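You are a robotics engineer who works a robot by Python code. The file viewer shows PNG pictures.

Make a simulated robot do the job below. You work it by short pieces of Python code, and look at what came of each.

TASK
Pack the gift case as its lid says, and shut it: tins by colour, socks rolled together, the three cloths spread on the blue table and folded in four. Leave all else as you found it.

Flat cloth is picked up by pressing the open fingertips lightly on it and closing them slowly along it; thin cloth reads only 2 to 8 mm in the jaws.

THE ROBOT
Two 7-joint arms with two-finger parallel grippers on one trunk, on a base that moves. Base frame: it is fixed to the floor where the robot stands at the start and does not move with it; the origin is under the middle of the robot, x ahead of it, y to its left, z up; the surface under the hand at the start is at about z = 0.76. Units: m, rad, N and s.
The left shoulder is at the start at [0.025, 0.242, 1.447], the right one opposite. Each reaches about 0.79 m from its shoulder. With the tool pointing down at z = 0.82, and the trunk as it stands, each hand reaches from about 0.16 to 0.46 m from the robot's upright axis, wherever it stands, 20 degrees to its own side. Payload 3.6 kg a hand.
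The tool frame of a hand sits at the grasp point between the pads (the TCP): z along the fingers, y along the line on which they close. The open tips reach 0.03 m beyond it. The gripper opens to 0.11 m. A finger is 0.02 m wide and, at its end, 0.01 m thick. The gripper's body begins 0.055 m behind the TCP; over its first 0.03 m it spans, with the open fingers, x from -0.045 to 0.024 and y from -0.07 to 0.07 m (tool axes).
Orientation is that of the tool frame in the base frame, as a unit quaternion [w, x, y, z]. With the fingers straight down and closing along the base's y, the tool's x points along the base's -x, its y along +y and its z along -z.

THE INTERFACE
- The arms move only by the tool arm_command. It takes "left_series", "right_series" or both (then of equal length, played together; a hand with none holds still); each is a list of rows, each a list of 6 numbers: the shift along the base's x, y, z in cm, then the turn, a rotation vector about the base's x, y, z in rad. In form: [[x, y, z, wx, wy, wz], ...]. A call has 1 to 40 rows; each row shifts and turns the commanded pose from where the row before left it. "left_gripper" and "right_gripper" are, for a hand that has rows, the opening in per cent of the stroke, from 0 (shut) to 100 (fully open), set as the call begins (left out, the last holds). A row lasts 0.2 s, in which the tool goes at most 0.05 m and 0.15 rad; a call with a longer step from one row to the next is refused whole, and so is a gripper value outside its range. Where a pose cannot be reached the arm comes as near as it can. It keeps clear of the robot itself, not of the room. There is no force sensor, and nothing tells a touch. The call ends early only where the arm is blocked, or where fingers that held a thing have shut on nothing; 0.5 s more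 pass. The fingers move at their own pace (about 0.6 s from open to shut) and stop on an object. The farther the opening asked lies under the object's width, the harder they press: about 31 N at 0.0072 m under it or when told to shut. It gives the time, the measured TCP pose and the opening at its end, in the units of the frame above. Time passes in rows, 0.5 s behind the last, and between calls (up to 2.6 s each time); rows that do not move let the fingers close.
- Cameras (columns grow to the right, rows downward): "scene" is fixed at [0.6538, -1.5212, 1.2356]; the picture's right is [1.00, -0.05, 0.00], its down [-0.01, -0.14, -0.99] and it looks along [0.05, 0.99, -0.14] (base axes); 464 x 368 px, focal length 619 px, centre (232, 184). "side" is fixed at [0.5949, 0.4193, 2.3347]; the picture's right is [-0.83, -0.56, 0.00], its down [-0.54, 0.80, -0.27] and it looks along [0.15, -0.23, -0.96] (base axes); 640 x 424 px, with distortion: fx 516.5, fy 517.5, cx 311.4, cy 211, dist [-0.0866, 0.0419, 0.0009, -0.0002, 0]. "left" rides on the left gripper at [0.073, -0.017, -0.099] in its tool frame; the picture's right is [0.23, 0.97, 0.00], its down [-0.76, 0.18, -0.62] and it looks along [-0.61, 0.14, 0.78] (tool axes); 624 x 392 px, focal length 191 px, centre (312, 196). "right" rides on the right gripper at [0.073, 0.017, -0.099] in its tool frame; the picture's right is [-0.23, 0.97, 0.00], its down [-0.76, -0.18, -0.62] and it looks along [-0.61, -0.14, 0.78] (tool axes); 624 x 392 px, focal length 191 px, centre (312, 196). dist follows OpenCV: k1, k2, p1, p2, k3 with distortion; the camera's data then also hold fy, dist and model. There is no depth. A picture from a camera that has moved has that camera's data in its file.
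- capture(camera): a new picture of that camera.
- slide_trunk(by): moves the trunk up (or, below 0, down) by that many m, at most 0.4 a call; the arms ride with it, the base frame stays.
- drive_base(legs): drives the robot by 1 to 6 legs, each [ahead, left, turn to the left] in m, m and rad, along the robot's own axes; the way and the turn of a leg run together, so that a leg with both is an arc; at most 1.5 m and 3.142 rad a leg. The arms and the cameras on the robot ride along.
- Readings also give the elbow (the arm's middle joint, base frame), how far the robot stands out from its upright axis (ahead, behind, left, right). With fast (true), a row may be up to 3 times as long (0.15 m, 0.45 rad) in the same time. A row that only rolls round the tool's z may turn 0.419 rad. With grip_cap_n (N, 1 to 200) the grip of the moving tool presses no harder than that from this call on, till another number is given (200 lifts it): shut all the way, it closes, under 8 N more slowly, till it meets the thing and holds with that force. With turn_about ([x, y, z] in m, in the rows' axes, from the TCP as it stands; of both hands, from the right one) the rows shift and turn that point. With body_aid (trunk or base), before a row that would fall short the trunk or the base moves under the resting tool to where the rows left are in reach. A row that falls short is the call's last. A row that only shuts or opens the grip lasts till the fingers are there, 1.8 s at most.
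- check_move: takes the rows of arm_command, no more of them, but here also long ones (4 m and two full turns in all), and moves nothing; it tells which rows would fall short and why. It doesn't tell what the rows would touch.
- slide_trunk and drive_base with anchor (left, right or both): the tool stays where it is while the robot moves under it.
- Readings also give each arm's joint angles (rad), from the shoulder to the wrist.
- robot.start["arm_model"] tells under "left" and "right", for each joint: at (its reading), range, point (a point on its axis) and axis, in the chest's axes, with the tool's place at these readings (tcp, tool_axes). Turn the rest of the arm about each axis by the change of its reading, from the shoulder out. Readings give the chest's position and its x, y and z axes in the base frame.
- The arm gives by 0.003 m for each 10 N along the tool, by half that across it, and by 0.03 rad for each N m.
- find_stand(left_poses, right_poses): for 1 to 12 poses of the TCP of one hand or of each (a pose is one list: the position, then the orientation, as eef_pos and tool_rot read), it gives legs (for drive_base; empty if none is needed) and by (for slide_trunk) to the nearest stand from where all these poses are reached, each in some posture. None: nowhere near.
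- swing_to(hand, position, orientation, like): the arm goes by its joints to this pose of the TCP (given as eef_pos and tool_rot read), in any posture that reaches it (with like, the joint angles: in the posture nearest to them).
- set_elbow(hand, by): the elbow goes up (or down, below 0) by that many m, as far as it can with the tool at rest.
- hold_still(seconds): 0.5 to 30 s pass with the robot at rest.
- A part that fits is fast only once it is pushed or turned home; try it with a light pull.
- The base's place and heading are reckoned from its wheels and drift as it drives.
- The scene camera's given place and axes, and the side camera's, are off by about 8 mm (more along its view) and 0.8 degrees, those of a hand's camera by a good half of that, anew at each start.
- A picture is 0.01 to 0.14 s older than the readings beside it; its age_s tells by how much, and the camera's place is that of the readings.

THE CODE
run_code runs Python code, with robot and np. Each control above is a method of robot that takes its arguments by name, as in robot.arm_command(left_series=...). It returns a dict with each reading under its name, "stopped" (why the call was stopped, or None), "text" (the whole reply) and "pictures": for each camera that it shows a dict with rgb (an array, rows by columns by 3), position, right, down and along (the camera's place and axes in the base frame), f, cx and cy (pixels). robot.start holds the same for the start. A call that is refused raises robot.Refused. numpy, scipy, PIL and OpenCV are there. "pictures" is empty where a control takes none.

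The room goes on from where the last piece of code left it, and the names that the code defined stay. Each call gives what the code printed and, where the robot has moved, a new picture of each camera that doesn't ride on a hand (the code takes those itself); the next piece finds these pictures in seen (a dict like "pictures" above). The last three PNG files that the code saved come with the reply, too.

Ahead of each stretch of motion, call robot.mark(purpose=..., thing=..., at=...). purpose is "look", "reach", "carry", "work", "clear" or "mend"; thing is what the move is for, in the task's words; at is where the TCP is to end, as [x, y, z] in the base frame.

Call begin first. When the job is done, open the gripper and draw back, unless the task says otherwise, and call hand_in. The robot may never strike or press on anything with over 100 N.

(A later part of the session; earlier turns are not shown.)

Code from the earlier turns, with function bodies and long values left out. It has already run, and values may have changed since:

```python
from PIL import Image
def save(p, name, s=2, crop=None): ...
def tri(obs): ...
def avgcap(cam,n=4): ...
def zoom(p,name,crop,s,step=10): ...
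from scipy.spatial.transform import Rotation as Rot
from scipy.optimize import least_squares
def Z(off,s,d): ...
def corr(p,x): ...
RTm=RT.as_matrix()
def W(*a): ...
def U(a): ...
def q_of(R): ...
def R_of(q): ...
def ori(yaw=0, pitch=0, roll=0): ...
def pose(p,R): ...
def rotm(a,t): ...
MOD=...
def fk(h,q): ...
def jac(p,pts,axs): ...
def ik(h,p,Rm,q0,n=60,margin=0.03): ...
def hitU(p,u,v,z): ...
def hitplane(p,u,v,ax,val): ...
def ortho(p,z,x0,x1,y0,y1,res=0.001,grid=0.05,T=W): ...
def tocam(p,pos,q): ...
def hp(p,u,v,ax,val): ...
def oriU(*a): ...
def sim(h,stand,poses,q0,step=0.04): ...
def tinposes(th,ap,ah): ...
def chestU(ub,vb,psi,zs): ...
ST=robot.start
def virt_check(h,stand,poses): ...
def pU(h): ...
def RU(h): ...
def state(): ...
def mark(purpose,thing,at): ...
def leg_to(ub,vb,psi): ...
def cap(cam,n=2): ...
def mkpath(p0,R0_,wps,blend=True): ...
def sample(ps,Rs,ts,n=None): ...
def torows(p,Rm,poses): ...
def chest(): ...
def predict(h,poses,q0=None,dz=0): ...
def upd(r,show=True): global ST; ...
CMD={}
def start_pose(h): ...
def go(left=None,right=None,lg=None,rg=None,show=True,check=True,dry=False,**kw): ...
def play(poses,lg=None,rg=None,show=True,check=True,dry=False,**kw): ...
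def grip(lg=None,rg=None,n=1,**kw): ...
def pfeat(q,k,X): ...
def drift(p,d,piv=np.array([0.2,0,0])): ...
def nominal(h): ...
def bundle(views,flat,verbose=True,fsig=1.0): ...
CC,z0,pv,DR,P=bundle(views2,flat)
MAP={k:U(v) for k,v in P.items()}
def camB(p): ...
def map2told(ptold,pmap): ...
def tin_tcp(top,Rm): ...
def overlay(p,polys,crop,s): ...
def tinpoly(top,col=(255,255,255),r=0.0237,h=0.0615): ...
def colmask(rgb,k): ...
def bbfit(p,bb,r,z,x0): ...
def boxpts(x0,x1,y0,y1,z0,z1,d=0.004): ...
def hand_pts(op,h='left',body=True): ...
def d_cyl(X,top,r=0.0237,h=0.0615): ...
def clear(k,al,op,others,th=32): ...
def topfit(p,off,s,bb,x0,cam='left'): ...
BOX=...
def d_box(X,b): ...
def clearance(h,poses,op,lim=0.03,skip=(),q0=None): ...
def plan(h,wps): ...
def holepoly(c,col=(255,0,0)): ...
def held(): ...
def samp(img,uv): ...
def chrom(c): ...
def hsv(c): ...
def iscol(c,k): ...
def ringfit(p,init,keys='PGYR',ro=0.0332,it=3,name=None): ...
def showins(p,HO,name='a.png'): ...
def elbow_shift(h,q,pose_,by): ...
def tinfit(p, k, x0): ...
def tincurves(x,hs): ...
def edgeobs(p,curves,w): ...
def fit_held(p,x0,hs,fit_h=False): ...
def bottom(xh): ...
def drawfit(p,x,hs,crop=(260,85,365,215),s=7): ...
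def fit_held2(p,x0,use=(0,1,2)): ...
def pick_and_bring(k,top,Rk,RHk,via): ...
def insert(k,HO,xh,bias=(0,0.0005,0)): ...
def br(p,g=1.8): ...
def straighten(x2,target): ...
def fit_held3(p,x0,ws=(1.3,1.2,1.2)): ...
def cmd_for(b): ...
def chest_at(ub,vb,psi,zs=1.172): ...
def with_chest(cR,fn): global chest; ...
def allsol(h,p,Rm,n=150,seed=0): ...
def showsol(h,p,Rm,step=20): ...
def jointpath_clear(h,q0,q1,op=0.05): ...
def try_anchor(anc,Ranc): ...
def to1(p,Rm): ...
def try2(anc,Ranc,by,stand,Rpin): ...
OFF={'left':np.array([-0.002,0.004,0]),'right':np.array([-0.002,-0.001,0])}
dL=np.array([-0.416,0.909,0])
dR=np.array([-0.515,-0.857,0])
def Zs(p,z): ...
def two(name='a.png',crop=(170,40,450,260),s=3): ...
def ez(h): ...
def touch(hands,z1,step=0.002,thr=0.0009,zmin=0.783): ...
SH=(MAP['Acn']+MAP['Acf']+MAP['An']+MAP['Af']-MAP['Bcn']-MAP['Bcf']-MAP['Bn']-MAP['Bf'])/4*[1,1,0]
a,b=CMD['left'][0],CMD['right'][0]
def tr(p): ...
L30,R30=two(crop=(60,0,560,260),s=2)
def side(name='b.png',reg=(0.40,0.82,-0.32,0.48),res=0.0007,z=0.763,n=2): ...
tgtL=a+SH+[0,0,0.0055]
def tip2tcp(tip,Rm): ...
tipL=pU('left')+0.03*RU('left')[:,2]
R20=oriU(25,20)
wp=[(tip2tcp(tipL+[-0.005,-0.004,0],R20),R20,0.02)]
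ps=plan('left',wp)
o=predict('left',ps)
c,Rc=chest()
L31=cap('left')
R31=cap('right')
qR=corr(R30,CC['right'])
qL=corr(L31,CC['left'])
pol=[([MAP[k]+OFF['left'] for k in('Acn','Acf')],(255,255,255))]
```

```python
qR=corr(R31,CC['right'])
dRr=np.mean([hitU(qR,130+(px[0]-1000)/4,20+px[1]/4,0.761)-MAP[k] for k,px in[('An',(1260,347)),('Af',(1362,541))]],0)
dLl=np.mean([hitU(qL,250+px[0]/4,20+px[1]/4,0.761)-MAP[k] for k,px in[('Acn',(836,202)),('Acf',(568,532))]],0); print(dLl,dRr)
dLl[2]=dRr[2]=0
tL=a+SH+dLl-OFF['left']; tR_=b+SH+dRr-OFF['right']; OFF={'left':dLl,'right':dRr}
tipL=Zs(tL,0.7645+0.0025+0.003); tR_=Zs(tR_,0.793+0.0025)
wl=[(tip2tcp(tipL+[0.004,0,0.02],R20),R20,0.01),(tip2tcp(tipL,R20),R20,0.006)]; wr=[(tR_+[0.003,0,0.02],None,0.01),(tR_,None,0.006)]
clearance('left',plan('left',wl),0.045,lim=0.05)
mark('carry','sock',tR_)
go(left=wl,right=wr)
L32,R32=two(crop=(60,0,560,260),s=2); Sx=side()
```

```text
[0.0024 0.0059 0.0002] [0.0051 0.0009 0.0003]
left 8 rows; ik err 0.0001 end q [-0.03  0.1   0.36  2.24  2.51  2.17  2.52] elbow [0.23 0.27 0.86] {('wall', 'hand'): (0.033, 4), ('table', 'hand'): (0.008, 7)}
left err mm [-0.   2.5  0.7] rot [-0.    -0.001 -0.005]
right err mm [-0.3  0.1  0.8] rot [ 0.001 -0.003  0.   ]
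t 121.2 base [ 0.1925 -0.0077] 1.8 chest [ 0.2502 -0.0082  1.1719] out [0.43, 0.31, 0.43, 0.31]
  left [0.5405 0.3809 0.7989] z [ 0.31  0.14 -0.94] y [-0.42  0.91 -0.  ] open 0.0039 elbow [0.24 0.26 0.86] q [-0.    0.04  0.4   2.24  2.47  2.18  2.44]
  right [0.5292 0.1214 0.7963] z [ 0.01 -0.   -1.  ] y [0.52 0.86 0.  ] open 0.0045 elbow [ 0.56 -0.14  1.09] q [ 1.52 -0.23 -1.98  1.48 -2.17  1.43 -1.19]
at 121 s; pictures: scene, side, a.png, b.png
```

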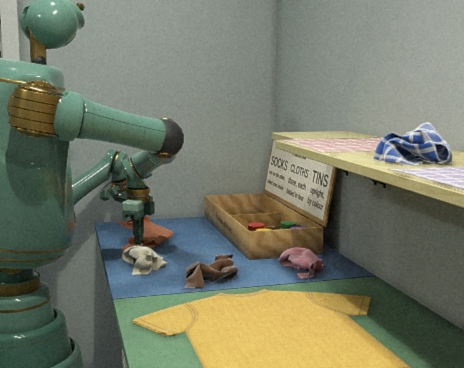

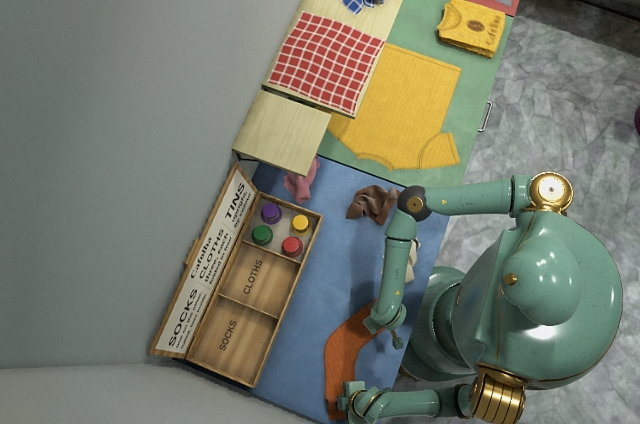

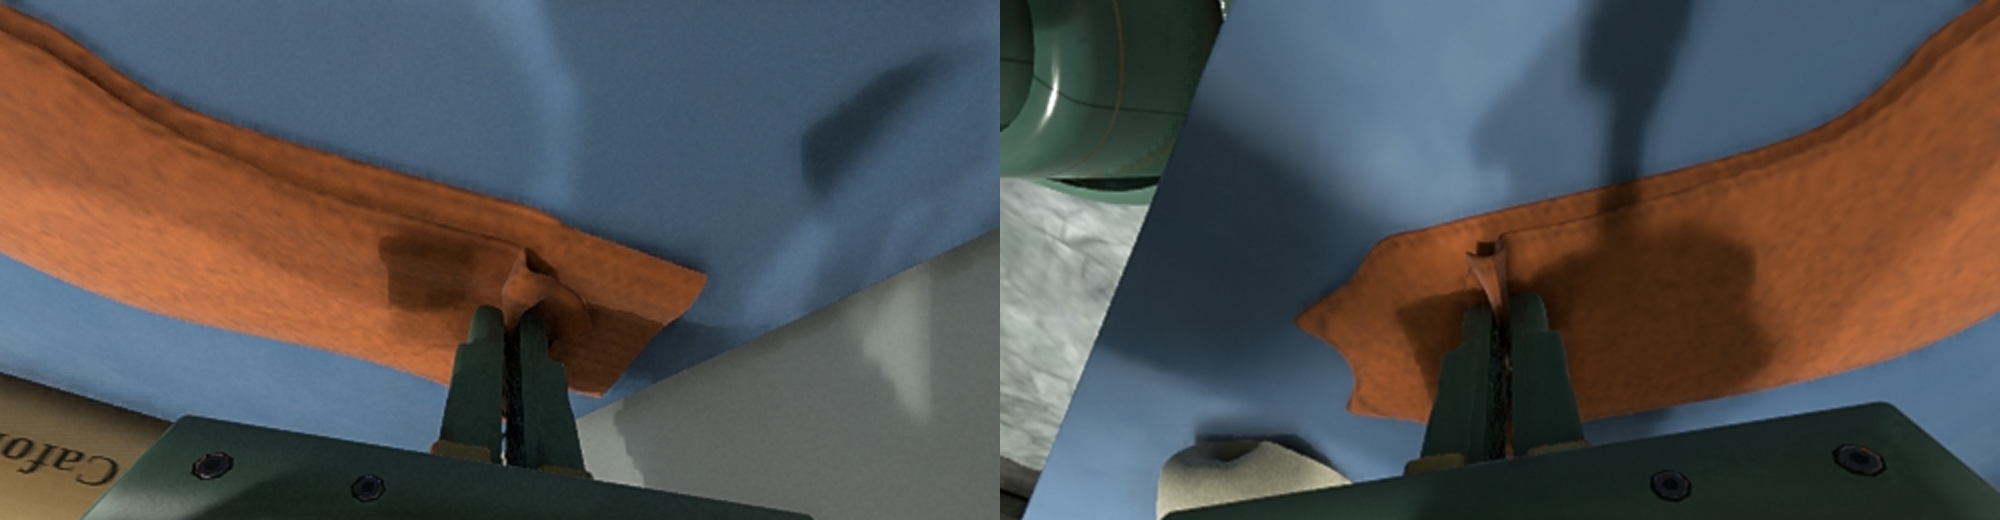

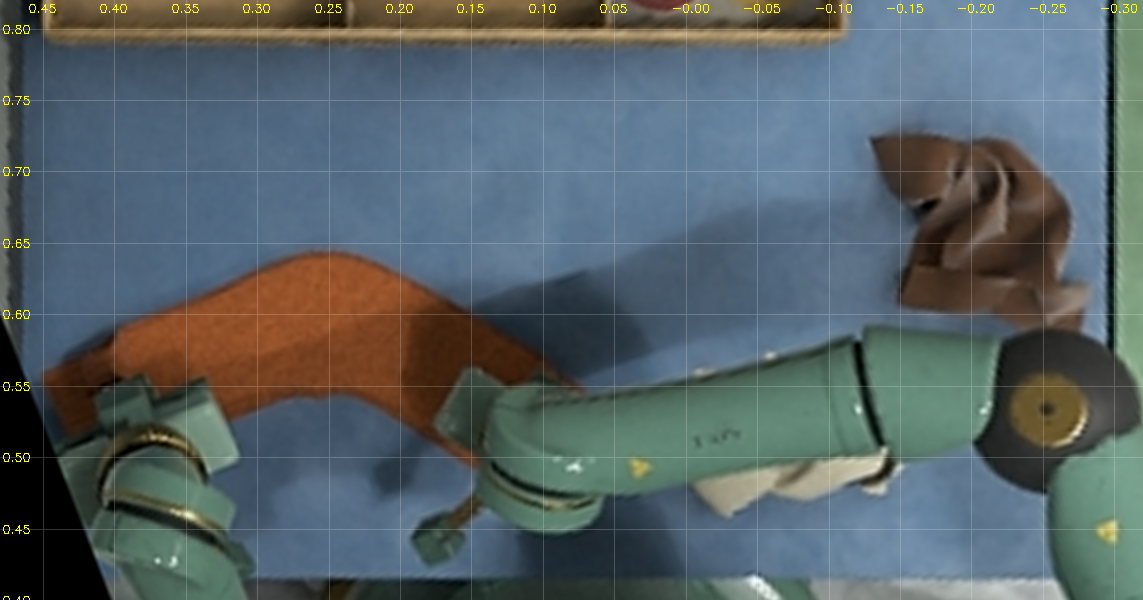

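```python
a2,b2=CMD['left'][0],CMD['right'][0]
mark('clear','sock',b2+0.02*dR+[0,0,0.03])
go(left=[(a2+0.017*dL,None,0.006),(a2+0.017*dL+[0,-0.003,0.03],None,0.012)],right=[(b2+0.02*dR,None,0.007),(b2+0.02*dR+[0,0,0.03],None,0.012)],lg=0.045,rg=0.045,grip_cap_n=20)
L33,R33=two(crop=(160,20,460,240),s=3)
```

```text
left err mm [-0.6  2.6 -1.7] rot [-0.    -0.001 -0.005]
right err mm [-0.4 -0.3  0.1] rot [ 0.002 -0.001 -0.002]
t 122.9 base [ 0.1925 -0.0077] 1.8 chest [ 0.2505 -0.0079  1.171 ] out [0.44, 0.31, 0.44, 0.3]
  left [0.5329 0.3934 0.8265] z [ 0.31  0.14 -0.94] y [-0.42  0.91 -0.  ] open 0.045 elbow [0.23 0.29 0.86] q [-0.01  0.15  0.41  2.31  2.48  2.34  2.41]
  right [0.5188 0.1039 0.8256] z [ 0.01 -0.   -1.  ] y [0.52 0.85 0.  ] open 0.0444 elbow [ 0.57 -0.16  1.12] q [ 1.6  -0.17 -1.95  1.64 -2.17  1.47 -1.13]
at 123 s; pictures: scene, side, a.png
```

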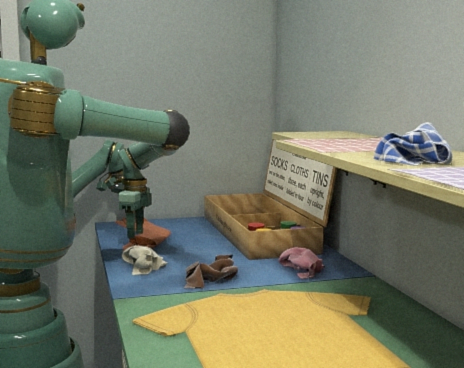

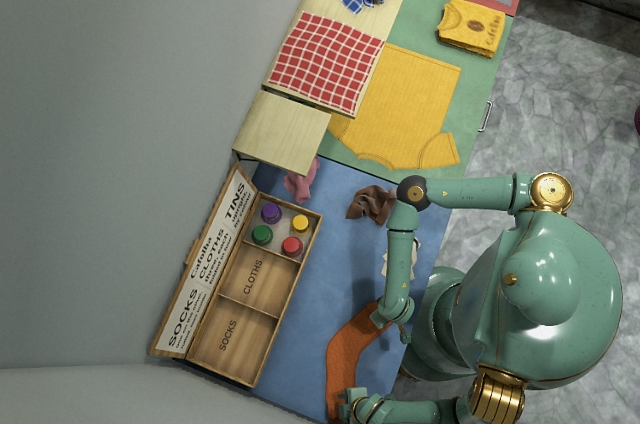

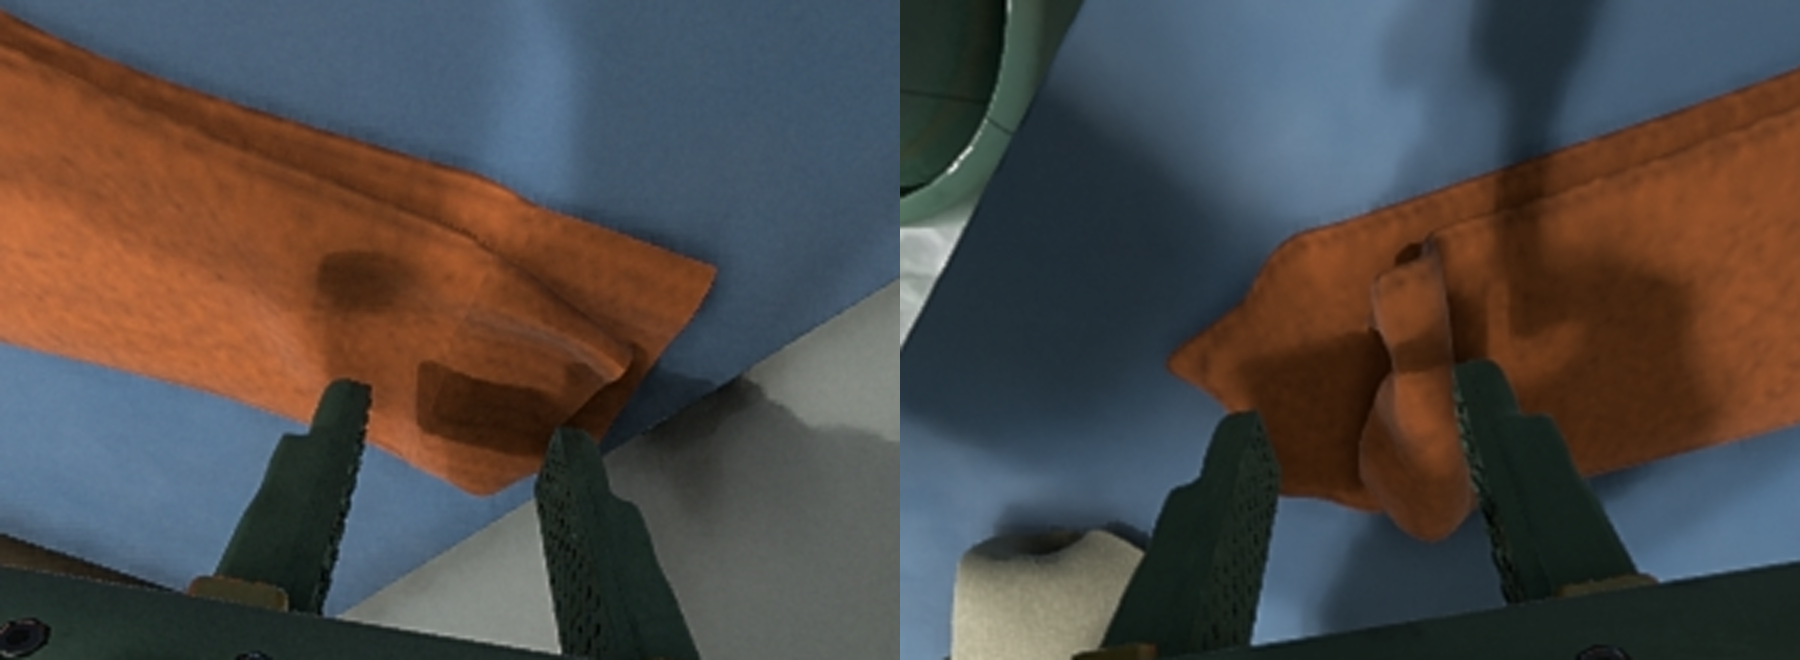

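```python
qR=corr(R33,CC['right'])
Image.fromarray(np.hstack([ortho(qR,z,0.44,0.60,0.02,0.18,res=0.00025,grid=0.02) for z in(0.762,0.78)])).save('a.png')
STAND3=(0.19,-0.10,2); CH3=chest_at(*STAND3)
def straight_solutions(h,az,zc,CH,slope=0):
    # q6=0, forearm along the given azimuth, elbow at height so that the TCP is at zc
    c,Rc=CH; d=np.array([np.cos(np.radians(az))*np.cos(np.radians(slope)),np.sin(np.radians(az))*np.cos(np.radians(slope)),np.sin(np.radians(slope))]); out=[]
    for ut in(0.56,0.60,0.64):
        def res(x):
            p,Rm,_,_=fk(h,np.r_[x,0,0,0]); p=Rc@p+c; return np.r_[(Rc@Rm[:,2]-d)*0.3,p[2]-zc,p[0]-ut]
        s=least_squares(res,[1.7,0.5,-1.7,1.9]); q=np.r_[s.x,-2.8,0,-2.95]; p,Rm,pts,_=fk(h,q); Rm=Rc@Rm
        print(az,ut,'cost',round(s.cost,6),q.round(2),'tcp',(Rc@p+c).round(3),'elbow',(Rc@pts[3]+c).round(2),'x',Rm[:,0].round(2),'y',Rm[:,1].round(2))
        out.append(q)
    return out
for az in(70,80,90): straight_solutions('right',az,1.15,CH3)
p,Rm,pts,axs=fk('right',[1.7,0.5,-1.7,1.9,0,0,0]); print(axs[4],axs[6],Rm[:,2])
print('left toe'); with_chest(CH3,lambda:showsol('left',(0.5,0.08,0.79),oriU(-211),25))
print('left high'); with_chest(CH3,lambda:showsol('left',(0.6,0.02,1.2),oriU(-98),25))
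```

```text
70 0.56 cost 0.0 [ 1.45  1.41 -1.37  2.6  -2.8   0.   -2.95] tcp [ 0.56  -0.199  1.15 ] elbow [ 0.37 -0.64  1.15] x [ 0.76 -0.28 -0.58] y [-0.55  0.2  -0.81]
70 0.6 cost 0.0 [ 1.57  1.27 -1.47  2.46 -2.8   0.   -2.95] tcp [ 0.6   -0.185  1.15 ] elbow [ 0.41 -0.62  1.15] x [ 0.77 -0.28 -0.57] y [-0.54  0.2  -0.82]
70 0.64 cost 0.0 [ 1.62  1.13 -1.51  2.32 -2.8   0.   -2.95] tcp [ 0.64  -0.163  1.15 ] elbow [ 0.45 -0.6   1.15] x [ 0.77 -0.28 -0.57] y [-0.53  0.19 -0.82]
80 0.56 cost 0.0 [ 1.62  1.13 -1.53  2.49 -2.8   0.   -2.95] tcp [ 0.56  -0.137  1.15 ] elbow [ 0.45 -0.6   1.15] x [ 0.81 -0.14 -0.57] y [-0.57  0.1  -0.82]
80 0.6 cost 0.0 [ 1.64  0.97 -1.55  2.33 -2.8   0.   -2.95] tcp [ 0.6   -0.107  1.15 ] elbow [ 0.49 -0.57  1.15] x [ 0.81 -0.14 -0.57] y [-0.56  0.1  -0.82]
80 0.64 cost 0.0 [ 1.66  0.78 -1.55  2.15 -2.8   0.   -2.95] tcp [ 0.64  -0.064  1.15 ] elbow [ 0.53 -0.53  1.15] x [ 0.82 -0.14 -0.56] y [-0.55  0.1  -0.83]
90 0.56 cost 0.0 [ 1.66  0.77 -1.57  2.31 -2.8   0.   -2.95] tcp [ 0.56  -0.048  1.15 ] elbow [ 0.53 -0.53  1.15] x [ 0.82  0.   -0.57] y [-0.57 -0.   -0.82]
90 0.6 cost 0.0 [ 1.67  0.51 -1.57  2.05 -2.8   0.   -2.95] tcp [0.6   0.023 1.15 ] elbow [ 0.57 -0.46  1.15] x [ 0.83  0.   -0.56] y [-0.56 -0.   -0.83]
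90 0.64 cost 4.3e-05 [ 1.68  0.13 -1.57  1.64 -2.8   0.   -2.95] tcp [0.635 0.138 1.15 ] elbow [ 0.59 -0.34  1.15] x [ 0.83 -0.02 -0.55] y [-0.55  0.01 -0.83]
[ 0.1806  0.9785 -0.0993] [ 0.1807  0.9785 -0.0992] [ 0.1807  0.9785 -0.0992]
left toe
  sw -159 [-0.05 -0.27 -0.12  2.26  0.95 -2.84 -2.53] [0.23 0.06 0.87]
  sw 50 [ 1.89  0.44 -2.55  2.26  1.25 -0.94 -1.49] [0.55 0.27 1.19]
  sw 68 [ 1.68  0.64 -2.29  2.26  1.35 -1.24 -1.59] [0.52 0.32 1.14]
  sw 108 [ 0.88  0.81 -1.38  2.26  1.47 -1.93 -1.71] [0.42 0.36 1.  ]
  sw 118 [ 0.68  0.77 -1.16  2.26  1.5  -2.1  -1.72] [0.39 0.35 0.96]
  sw 149 [ 0.23  0.46 -0.62  2.26  1.57 -2.66 -1.75] [0.3  0.27 0.88]
  sw -158 [-0.05 -0.28 -0.12  2.26  1.53  2.84 -1.94] [0.23 0.05 0.87]
  sw 50 [ 1.89  0.44 -2.55  2.26 -2.39  0.94  1.15] [0.55 0.27 1.19]
  sw 70 [ 1.66  0.66 -2.26  2.26 -2.49  1.26  0.84] [0.52 0.33 1.13]
  sw 89 [ 1.31  0.8  -1.86  2.26 -2.66  1.59  0.53] [0.47 0.36 1.06]
  sw 136 [ 0.39  0.62 -0.82  2.26  2.84  2.41 -0.44] [0.34 0.31 0.91]
  sw 138 [ 0.37  0.6  -0.79  2.26  2.8   2.44 -0.49] [0.33 0.31 0.91]
left high
  sw 29 [ 2.94  0.26 -2.39  1.79 -0.89  1.52  1.77] [0.39 0.21 1.45]
  sw 56 [ 2.64  0.46 -1.98  1.79 -1.35  1.8   1.96] [0.45 0.27 1.39]
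  sw 71 [ 2.42  0.52 -1.7   1.79 -1.63  2.04  1.98] [0.48 0.28 1.35]
  sw 93 [ 2.1   0.49 -1.29  1.79 -2.11  2.48  1.85] [0.53 0.28 1.28]
at 123 s; pictures: a.png
```

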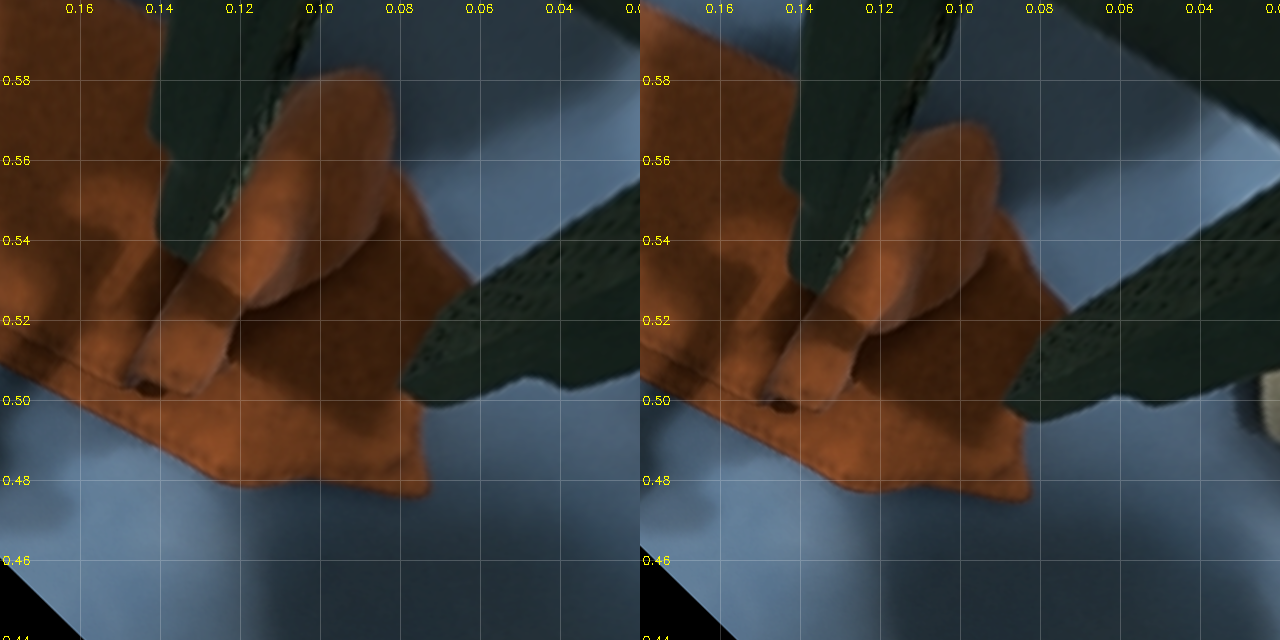

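```python
def margin(h,q): rg=MOD[h]['rng']; return np.minimum(q-rg[:,0],rg[:,1]-q)
def run(h,q0,wps,CH):
    c,Rc=CH; p,Rm,_,_=fk(h,q0); p=Rc@p+c; Rm=Rc@Rm; q=np.array(q0)
    for w in wps:
        ps=sample(*mkpath(p,Rm,[w])); o=with_chest(CH,lambda:predict(h,ps,q)); q=o[-1][1]; p,Rm=ps[-1]
        print('   ',np.round(w[0],2),'err',round(max(x[0] for x in o),3),q.round(2),'elbow',o[-1][2][3].round(2),'maxv',round(max(x[2][3][1] for x in o),2))
    return q
for q0 in([1.68,0.64,-2.29,2.26,1.35,-1.24,-1.59],[1.75,0.58,-2.4,2.26,-2.44,1.12,0.97]):
    print(q0)
    run('left',q0,[((0.5,0.08,0.79),oriU(-211)),((0.56,0.15,1.0),oriU(-150)),((0.6,0.03,1.19),oriU(-90)),((0.6,0.07,1.15),oriU(-90)),((0.7,0.2,1.0),oriU(-90,0,15)),((0.86,0.31,0.83),oriU(-90,0,35))],CH3)
print(oriU(-90,0,35)[:,2])
```

```text
[1.68, 0.64, -2.29, 2.26, 1.35, -1.24, -1.59]
    [0.5  0.08 0.79] err 0.0 [ 1.68  0.64 -2.29  2.26  1.35 -1.24 -1.59] elbow [0.52 0.32 1.14] maxv 0.32
    [0.56 0.15 1.  ] err 0.0 [ 2.39  0.95 -2.25  2.31  2.2  -1.48 -1.03] elbow [0.42 0.39 1.28] maxv 0.39
    [0.6  0.03 1.19] err 0.0 [ 2.53  0.53 -1.86  1.83  2.86 -1.89  0.19] elbow [0.46 0.28 1.37] maxv 0.38
    [0.6  0.07 1.15] err 0.0 [ 2.47  0.67 -1.89  1.95  2.73 -1.84  0.15] elbow [0.46 0.32 1.34] maxv 0.32
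    [0.7 0.2 1. ] err 0.0 [ 2.03  1.   -1.9   1.92  1.93 -1.52 -0.23] elbow [0.44 0.4  1.22] maxv 0.4
    [0.86 0.31 0.83] err 0.0 [ 1.5   0.78 -1.81  1.07  1.5  -0.65 -0.94] elbow [0.49 0.35 1.11] maxv 0.4
[1.75, 0.58, -2.4, 2.26, -2.44, 1.12, 0.97]
    [0.5  0.08 0.79] err 0.0 [ 1.77  0.57 -2.39  2.26 -2.43  1.13  0.97] elbow [0.53 0.31 1.16] maxv 0.31
    [0.56 0.15 1.  ] err 0.0 [ 2.3   0.99 -2.14  2.31 -1.86  1.56  1.24] elbow [0.43 0.4  1.26] maxv 0.4
    [0.6  0.03 1.19] err 0.0 [ 2.51  0.53 -1.83  1.83 -1.51  1.91  2.12] elbow [0.47 0.29 1.36] maxv 0.39
    [0.6  0.07 1.15] err 0.0 [ 2.47  0.67 -1.89  1.95 -1.57  1.84  2.13] elbow [0.46 0.32 1.34] maxv 0.32
    [0.7 0.2 1. ] err 0.0 [ 2.19  0.95 -2.11  1.92 -1.98  1.38  2.09] elbow [0.44 0.39 1.25] maxv 0.39
    [0.86 0.31 0.83] err 0.0 [ 1.58  0.75 -1.99  1.07 -1.87  0.57  1.92] elbow [0.5  0.35 1.12] maxv 0.39
[ 0.5736  0.     -0.8192]
at 123 s; pictures: none, as the robot has not moved
```

```python
wl=[((0.56,0.37,0.87),oriU(22,30),0.03),((0.63,0.30,0.95),oriU(5,45),0.035)]; wr=[((0.53,0.095,0.87),None,0.03),((0.57,0.06,0.96),oriU(0),0.035)]
clearance('left',plan('left',wl),0.045,lim=0.08)
mark('reach','socks',(0.5,0.08,0.85))
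go(left=wl,right=wr,show=False)
STAND3=(0.19,-0.13,2)
r=upd(robot.drive_base(legs=[leg_to(*STAND3)])); CMD.clear()
Sx=side(reg=(0.40,0.72,-0.2,0.48),res=0.0005)
```

```text
left 6 rows; ik err 0.0 end q [0.24 0.1  0.16 2.47 2.5  2.2  2.38] elbow [0.31 0.27 0.86] {('wall', 'arm'): (0.067, 0), ('wall', 'hand'): (0.033, 0), ('table', 'hand'): (0.059, 0)}
t 126.2 base [ 0.1876 -0.1346] 2.0 chest [ 0.2474 -0.132   1.1714] out [0.48, 0.31, 0.35, 0.3]
  left [0.625  0.1808 0.9497] z [ 0.7   0.06 -0.71] y [-0.08  1.   -0.  ] open 0.045 elbow [0.31 0.15 0.86] q [0.23 0.1  0.18 2.47 2.53 2.2  2.37]
  right [ 0.5664 -0.0625  0.96  ] z [ 0.    0.01 -1.  ] y [0.   1.   0.01] open 0.0444 elbow [ 0.58 -0.34  1.22] q [ 1.92  0.03 -1.81  1.78 -1.89  1.56 -1.86]
at 126 s; pictures: scene, side, b.png
```

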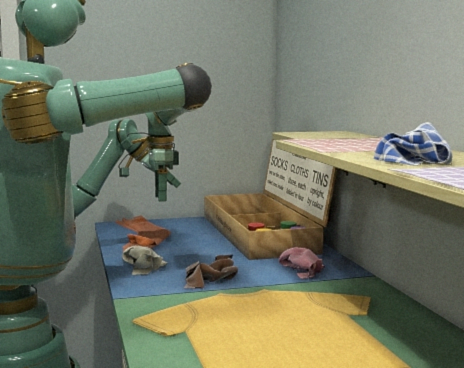

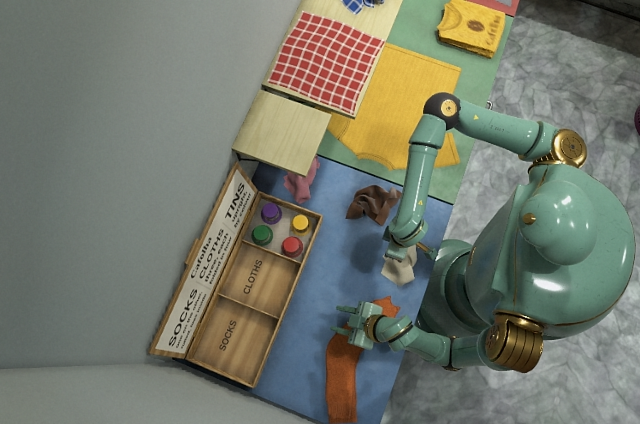

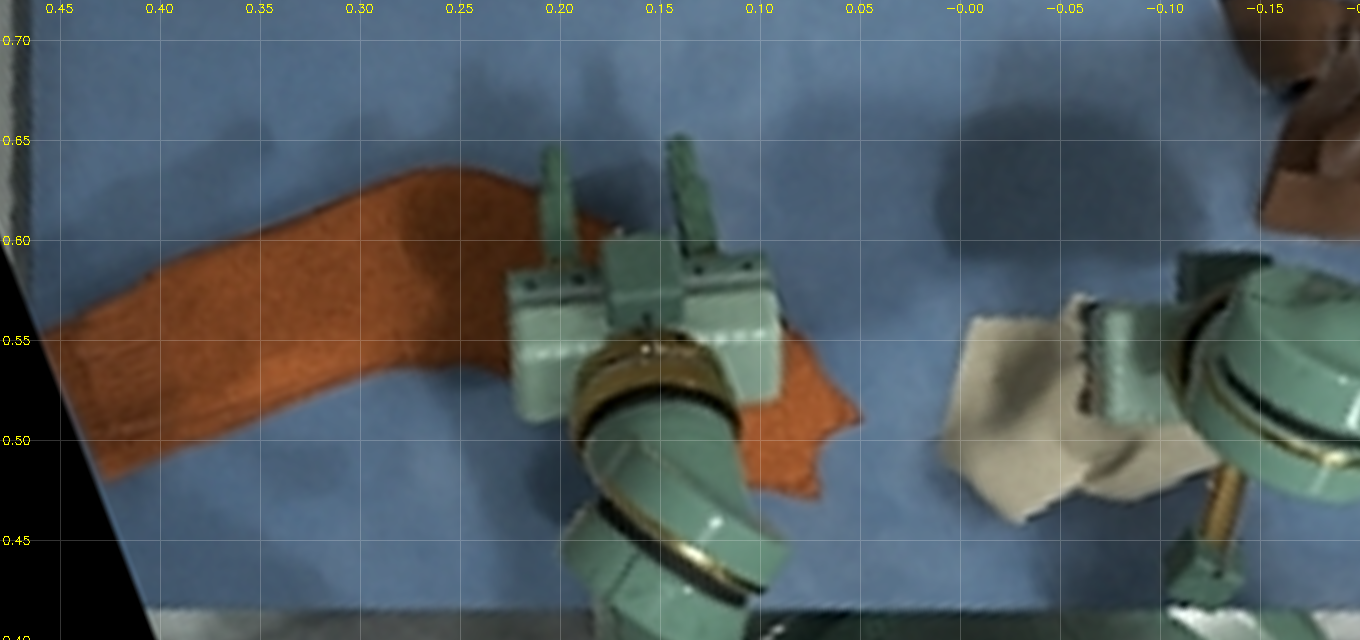

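```python
CH=chest()
def straight_q(h,az,ut,zc,CH,slope=0):
    c,Rc=CH; d=np.array([np.cos(np.radians(az))*np.cos(np.radians(slope)),np.sin(np.radians(az))*np.cos(np.radians(slope)),np.sin(np.radians(slope))])
    def res(x):
        p,Rm,_,_=fk(h,np.r_[x,0,0,0]); p=Rc@p+c; return np.r_[(Rc@Rm[:,2]-d)*0.3,p[2]-zc,p[0]-ut]
    return least_squares(res,[1.7,0.5,-1.7,1.9]).x
def fkU(h,q,CH=None):
    c,Rc=CH or chest(); p,Rm,pts,_=fk(h,q); return Rc@p+c,Rc@Rm,pts@Rc.T+c
q4=straight_q('right',88,0.612,1.15,CH)
from scipy.optimize import brentq
s=brentq(lambda s:fkU('right',np.r_[q4,s/2,0,s/2])[1][2,1],-5.6,-4.2); qW=np.r_[q4,s/2,0,s/2]
pW,RW,pts=fkU('right',qW); print(qW,pW,RW,pts[3]); jointpath_clear('right',ST['right_joint angles'],qW)
def swing(h,p,Rm,like=None):
    a=dict(hand=h,position=[float(x) for x in W(p)],orientation=[float(x) for x in q_of(Rot.from_matrix(RTm@Rm))])
    if like is not None: a['like']=[float(x) for x in like]
    r=upd(robot.swing_to(**a)); CMD[h]=None; print('swing err',((pU(h)-p)*1000).round(1),Rot.from_matrix(RU(h)@Rm.T).as_rotvec().round(3)); return r
mark('reach','socks',pW)
swing('right',pW,RW,qW)
def rollrows(h,ang,dz=0,step=0.3):
    p,Rm=start_pose(h); n=int(np.ceil(abs(ang)/step)); return [(p+[0,0,dz*i/n],Rm@rotm([0,0,1],ang*i/n)) for i in range(1,n+1)]
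for ang in(8,10.3): print(ang,robot.check_move(right_series=torows(*start_pose('right'),rollrows('right',ang)))['text'])
```

```text
[ 1.6754  0.5034 -1.5673  2.0044 -2.3842  0.     -2.3842] [ 0.6117 -0.011   1.1502] [[ 0.     -0.9994  0.0348]
 [-0.0001  0.0347  0.9994]
 [-1.      0.     -0.0001]] [ 0.5661 -0.4877  1.1519]
  joint path {} dev 0.06 len 0.25 zmin 0.96
t 128.4 base [ 0.1876 -0.1346] 2.0 chest [ 0.2476 -0.1313  1.171 ] out [0.48, 0.31, 0.35, 0.42]
  left [0.6252 0.1817 0.9492] z [ 0.7   0.06 -0.71] y [-0.09  1.   -0.01] open 0.045 elbow [0.31 0.15 0.86] q [0.23 0.11 0.18 2.47 2.53 2.21 2.37]
  right [ 0.6128 -0.0114  1.1502] z [ 0.03  1.   -0.  ] y [-1.    0.03 -0.  ] open 0.0444 elbow [ 0.57 -0.49  1.15] q [ 1.68  0.51 -1.57  2.01 -2.41 -0.   -2.36]
swing err [ 1.1 -0.4 -0. ] [-0.    -0.002  0.002]
8 every row is in reach
10.3 every row is in reach
at 128 s; pictures: scene, side
```

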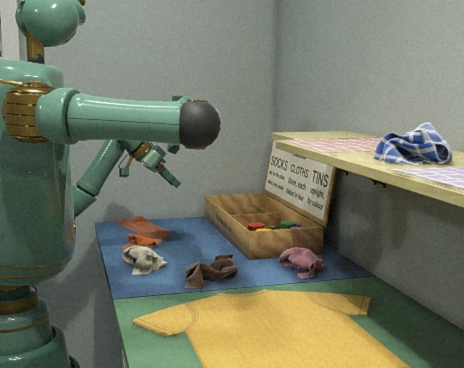

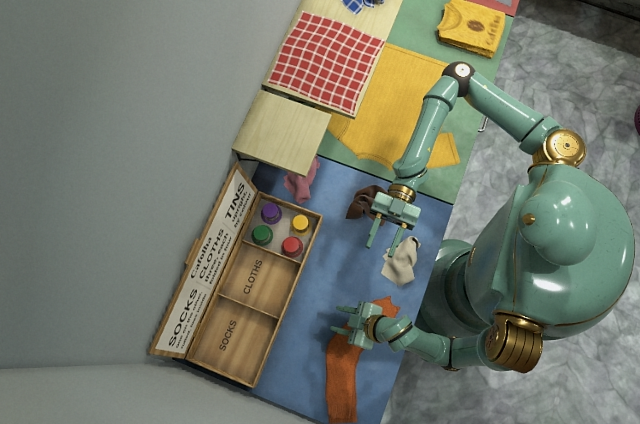

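```python
pT=np.array([0.535,0.125,0.93])
for yaw in(-211,-31):
  last=None
  for sw,q,el in allsol('left',pT,oriU(yaw),250):
    key=(q[5]>0,round(sw/30))
    if key==last or not 40<sw<130: continue
    last=key; print(yaw,'sw',round(sw),q.round(2),el.round(2)); jointpath_clear('left',ST['left_joint angles'],q)
```

```text
-211 sw 54 [-0.7   2.33  0.53  2.37  1.88 -1.07 -2.13] [0.44 0.33 1.29]
  joint path {('wall', 'hand'): (0.065, 0.25), ('wall', 'arm'): (-0.004, 0.67)} dev 0.28 len 0.82 zmin 0.93
-211 sw 76 [-1.13  2.08  1.06  2.37  1.93 -1.54 -1.99] [0.42 0.38 1.2 ]
  joint path {('wall', 'hand'): (0.035, 0.25), ('wall', 'arm'): (-0.004, 0.71)} dev 0.29 len 0.83 zmin 0.93
-211 sw 113 [ 0.89  0.98 -0.8   2.37  2.2  -2.42 -1.63] [0.39 0.36 1.04]
  joint path {('wall', 'arm'): (0.057, 1.0)} dev 0.36 len 1.01 zmin 0.93
-211 sw 40 [-0.58  2.52  0.35  2.37 -1.68  0.81  0.49] [0.45 0.29 1.34]
  joint path {('wall', 'hand'): (0.022, 0.25), ('wall', 'arm'): (-0.003, 0.62)} dev 0.39 len 1.15 zmin 0.93
-211 sw 53 [-0.69  2.34  0.52  2.37 -1.83  1.05  0.44] [0.44 0.33 1.3 ]
  joint path {('wall', 'hand'): (0.012, 0.25), ('wall', 'arm'): (-0.003, 0.67)} dev 0.4 len 1.16 zmin 0.93
-211 sw 76 [-1.13  2.08  1.06  2.37 -2.12  1.54  0.25] [0.42 0.38 1.2 ]
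  joint path {('wall', 'hand'): (-0.013, 0.25), ('wall', 'arm'): (-0.004, 0.71)} dev 0.42 len 1.2 zmin 0.93
-211 sw 108 [ 1.    1.03 -0.93  2.37 -2.66  2.27 -0.21] [0.4  0.37 1.06]
  joint path {('wall', 'arm'): (0.049, 1.0)} dev 0.35 len 1.0 zmin 0.93
-31 sw 43 [-0.61  2.47  0.39  2.37  1.88 -0.87  0.94] [0.45 0.3  1.33]
  joint path {('wall', 'arm'): (-0.004, 0.62)} dev 0.28 len 0.82 zmin 0.93
-31 sw 52 [-0.68  2.35  0.5   2.37  1.88 -1.04  1.  ] [0.44 0.33 1.3 ]
  joint path {('wall', 'hand'): (0.079, 0.29), ('wall', 'arm'): (-0.003, 0.67)} dev 0.28 len 0.82 zmin 0.93
-31 sw 76 [-1.13  2.08  1.06  2.37  1.93 -1.54  1.16] [0.42 0.38 1.2 ]
  joint path {('wall', 'hand'): (0.046, 0.29), ('wall', 'arm'): (-0.004, 0.71)} dev 0.29 len 0.83 zmin 0.93
-31 sw 108 [ 0.99  1.03 -0.92  2.37  2.13 -2.28  1.44] [0.39 0.37 1.06]
  joint path {('wall', 'arm'): (0.049, 1.0)} dev 0.37 len 1.02 zmin 0.93
-31 sw 49 [-0.65  2.39  0.46  2.37 -1.78  0.97 -2.68] [0.44 0.32 1.31]
  joint path {('wall', 'hand'): (0.015, 0.25), ('wall', 'arm'): (-0.004, 0.62)} dev 0.39 len 1.16 zmin 0.93
-31 sw 75 [ 2.04  1.06 -2.11  2.37 -2.1   1.51 -2.88] [0.42 0.38 1.21]
  joint path {('wall', 'arm'): (0.044, 1.0)} dev 0.41 len 1.14 zmin 0.93
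-31 sw 106 [ 1.06  1.05 -1.    2.37 -2.61  2.22  2.98] [0.4  0.37 1.07]
  joint path {('wall', 'arm'): (0.046, 1.0)} dev 0.35 len 1.01 zmin 0.93
at 128 s; pictures: none, as the robot has not moved
```

```python
pT=np.array([0.52,0.085,0.90]); RTo=oriU(-211)
sols=[s for s in allsol('left',pT,RTo,300) if s[1][5]>0 and s[1][0]>0]
sw,qT,el=min(sols,key=lambda s:abs(s[0]-72)); print(sw,qT,el)
mark('reach','socks',pT)
try:
    swing('left',pT,RTo,qT)
    L34=cap('left'); save(L34,'a.png',2)
except robot.Refused as e: print('refused',e)
```

```text
71.98670766943953 [ 1.9607  0.8934 -2.1498  2.3931 -2.1775  1.4157  0.5157] [0.4625 0.3461 1.2008]
t 133.9 base [ 0.1876 -0.1346] 2.0 chest [ 0.2475 -0.1316  1.1717] out [0.48, 0.31, 0.54, 0.42]
  left [0.52   0.0849 0.9003] z [-0.  0. -1.] y [-0.51 -0.86 -0.  ] open 0.045 elbow [0.46 0.35 1.2 ] q [ 1.92  0.91 -2.11  2.4  -2.2   1.45  0.5 ]
  right [ 0.6126 -0.0105  1.1499] z [ 0.04  1.   -0.  ] y [-1.    0.04  0.  ] open 0.0444 elbow [ 0.57 -0.49  1.15] q [ 1.68  0.5  -1.57  2.   -2.41  0.   -2.36]
swing err [-0.  -0.1  0.3] [0.003 0.001 0.001]
at 134 s; pictures: scene, side, a.png
```

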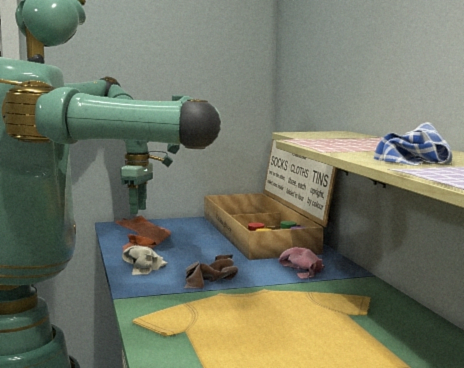

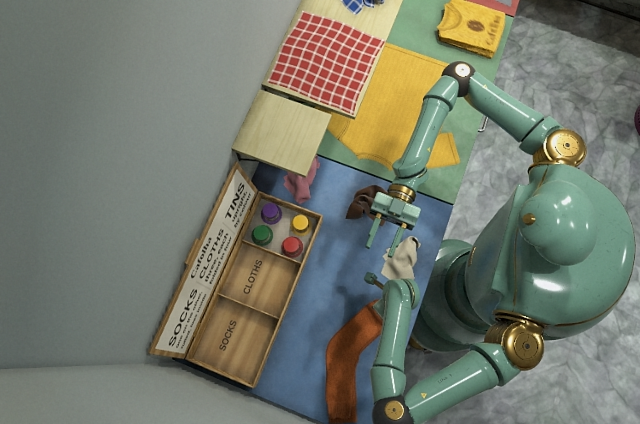

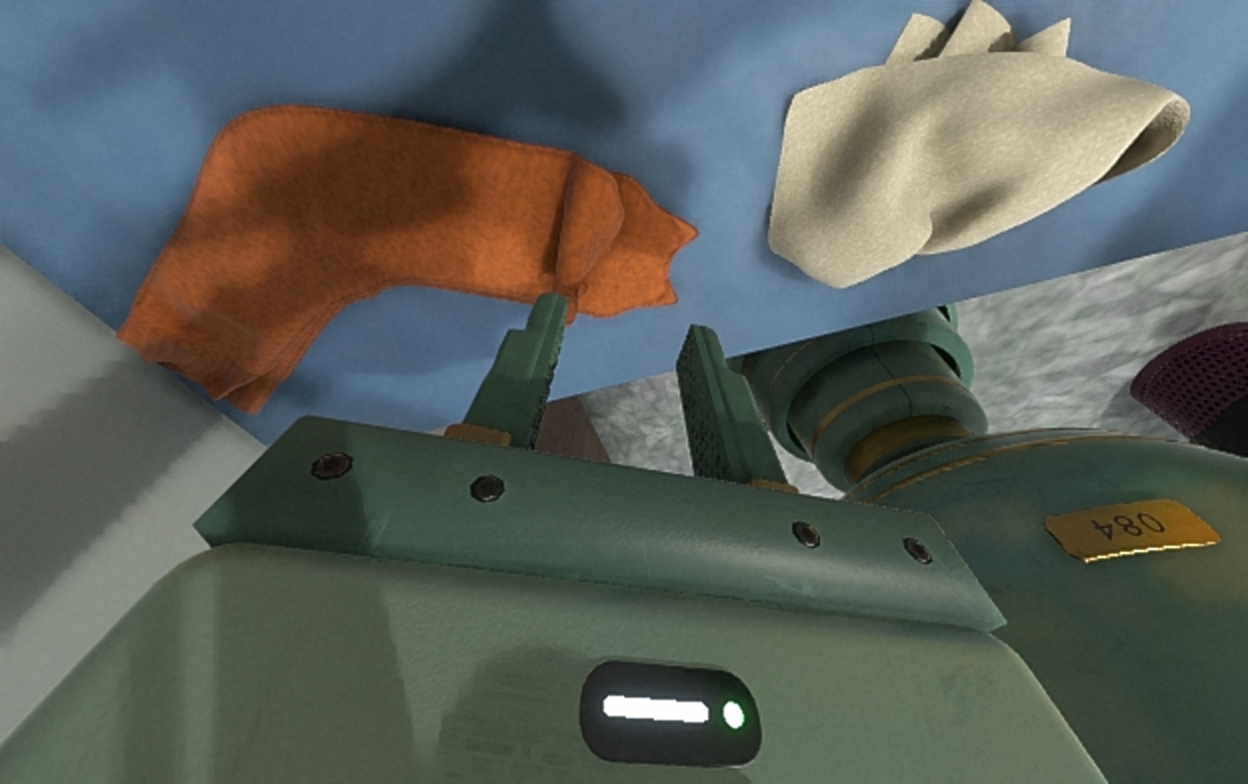

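```python
qL=corr(L34,CC['left']); S2=corr(cap('side'),CC['side'])
Image.fromarray(np.hstack([ortho(qL,z,0.44,0.62,0.0,0.2,res=0.00025,grid=0.02) for z in(0.762,0.778)])).save('a.png')
for px in[(698,233),(676,302),(793,96)]: print(hitU(qL,px[0]/2,px[1]/2,0.761))
print(MAP['cr'])
```

```text
[0.512  0.0423 0.761 ]
[0.4724 0.065  0.761 ]
[ 0.5621 -0.0149  0.761 ]
[ 0.5615 -0.0067  0.763 ]
at 134 s; pictures: a.png
```

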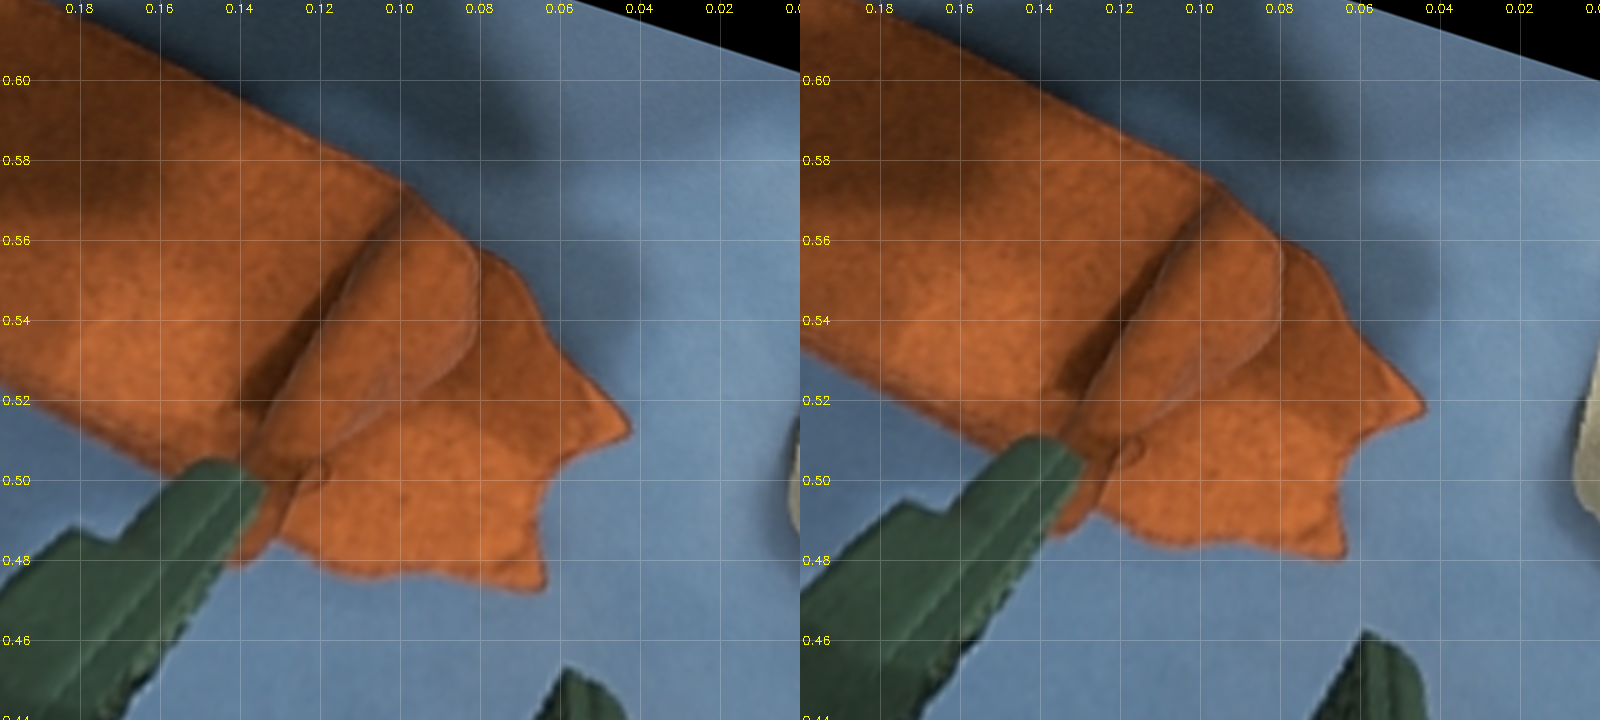

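```python
def pinch_pose(inner_face,R0_,op,dh,z,side=-1):
    # side: which finger (sign of tool y) rests; the other one stands dh lower
    th=-side*np.arcsin(min(dh/(op+0.012),0.16)); Rm=R0_@rotm([1,0,0],th)
    return np.r_[inner_face[:2],z]-Rm@np.array([0,side*op/2,0.03]),Rm
inner=np.array([0.5275,0.129]); op0=0.058
p,Rm=pinch_pose(inner,RTo,op0,0.0025,0.767); print(p)
wp=[(p+[0,0,0.04],Rm,0.025),(p+[0,0,0.008],Rm,0.012)]
clearance('left',plan('left',wp),op0,lim=0.05,skip=('table',))
mark('reach','socks',p)
go(left=wp,lg=op0,grip_cap_n=20)
touch(['left'],p[2]-0.0005)
L35=cap('left'); zoom(L35,'a.png',(200,60,440,240),5);
```

```text
[0.512  0.1032 0.7959]
left 6 rows; ik err 0.0 end q [ 1.69  0.87 -2.23  2.27 -2.47  1.31  0.61] elbow [0.47 0.34 1.14] {}
left err mm [-0.1  0.6 -0.5] rot [-0.006 -0.     0.001]
t 135.5 base [ 0.1876 -0.1346] 2.0 chest [ 0.248  -0.1315  1.1707] out [0.48, 0.31, 0.54, 0.42]
  left [0.5119 0.1039 0.8034] z [ 0.02  0.02 -1.  ] y [-0.51 -0.86 -0.03] open 0.0579 elbow [0.47 0.34 1.14] q [ 1.7   0.88 -2.24  2.28 -2.47  1.3   0.61]
  right [ 0.6125 -0.0106  1.1497] z [ 0.03  1.   -0.  ] y [-1.    0.03  0.  ] open 0.0444 elbow [ 0.57 -0.49  1.15] q [ 1.68  0.5  -1.57  2.01 -2.41  0.   -2.36]
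{'left': (np.float64(0.7954), np.float64(1.0), 0.0579)}
at 136 s; pictures: scene, side, a.png
```

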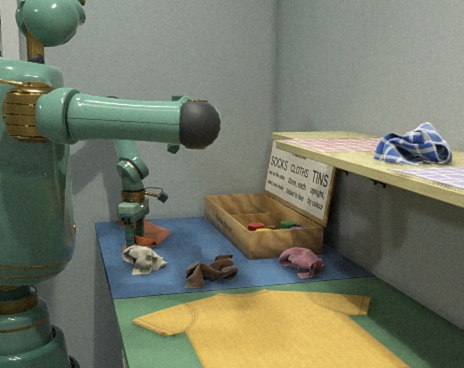

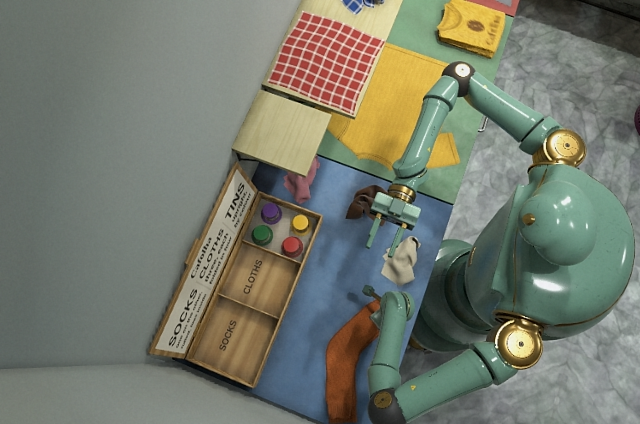

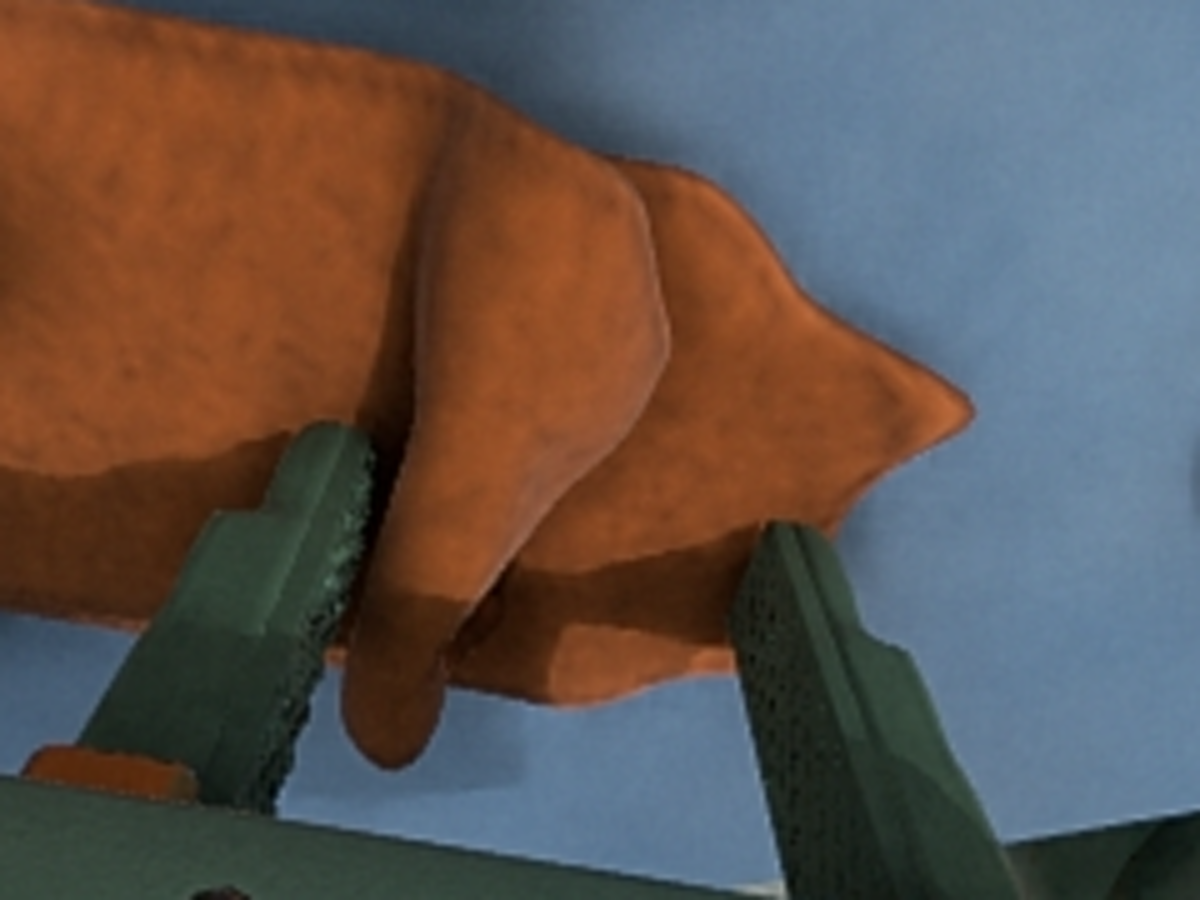

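```python
zt=0.767-0.0005-0.0015
ps=[pinch_pose(inner,RTo,max(op0-0.00264*(i+1.5),0.011),0.0025,zt) for i in range(19)]
mark('work','socks',ps[-1][0])
play({'left':ps},lg=0,grip_cap_n=7)
L36=cap('left'); zoom(L36,'a.png',(200,60,440,240),5);
```

```text
left err mm [-0.4 -0.1  0.7] rot [-0.    -0.002 -0.004]
t 140.6 base [ 0.1876 -0.1346] 2.0 chest [ 0.2476 -0.1316  1.1708] out [0.48, 0.31, 0.54, 0.42]
  left [0.5226 0.1214 0.7949] z [ 0.06  0.09 -0.99] y [-0.52 -0.85 -0.11] open 0.006 elbow [0.47 0.34 1.14] q [ 1.7   0.87 -2.27  2.25 -2.54  1.34  0.61]
  right [ 0.6122 -0.0106  1.1501] z [ 0.04  1.   -0.  ] y [-1.    0.04  0.  ] open 0.0444 elbow [ 0.57 -0.49  1.15] q [ 1.68  0.5  -1.57  2.01 -2.41  0.   -2.36]
at 141 s; pictures: scene, side, a.png
```

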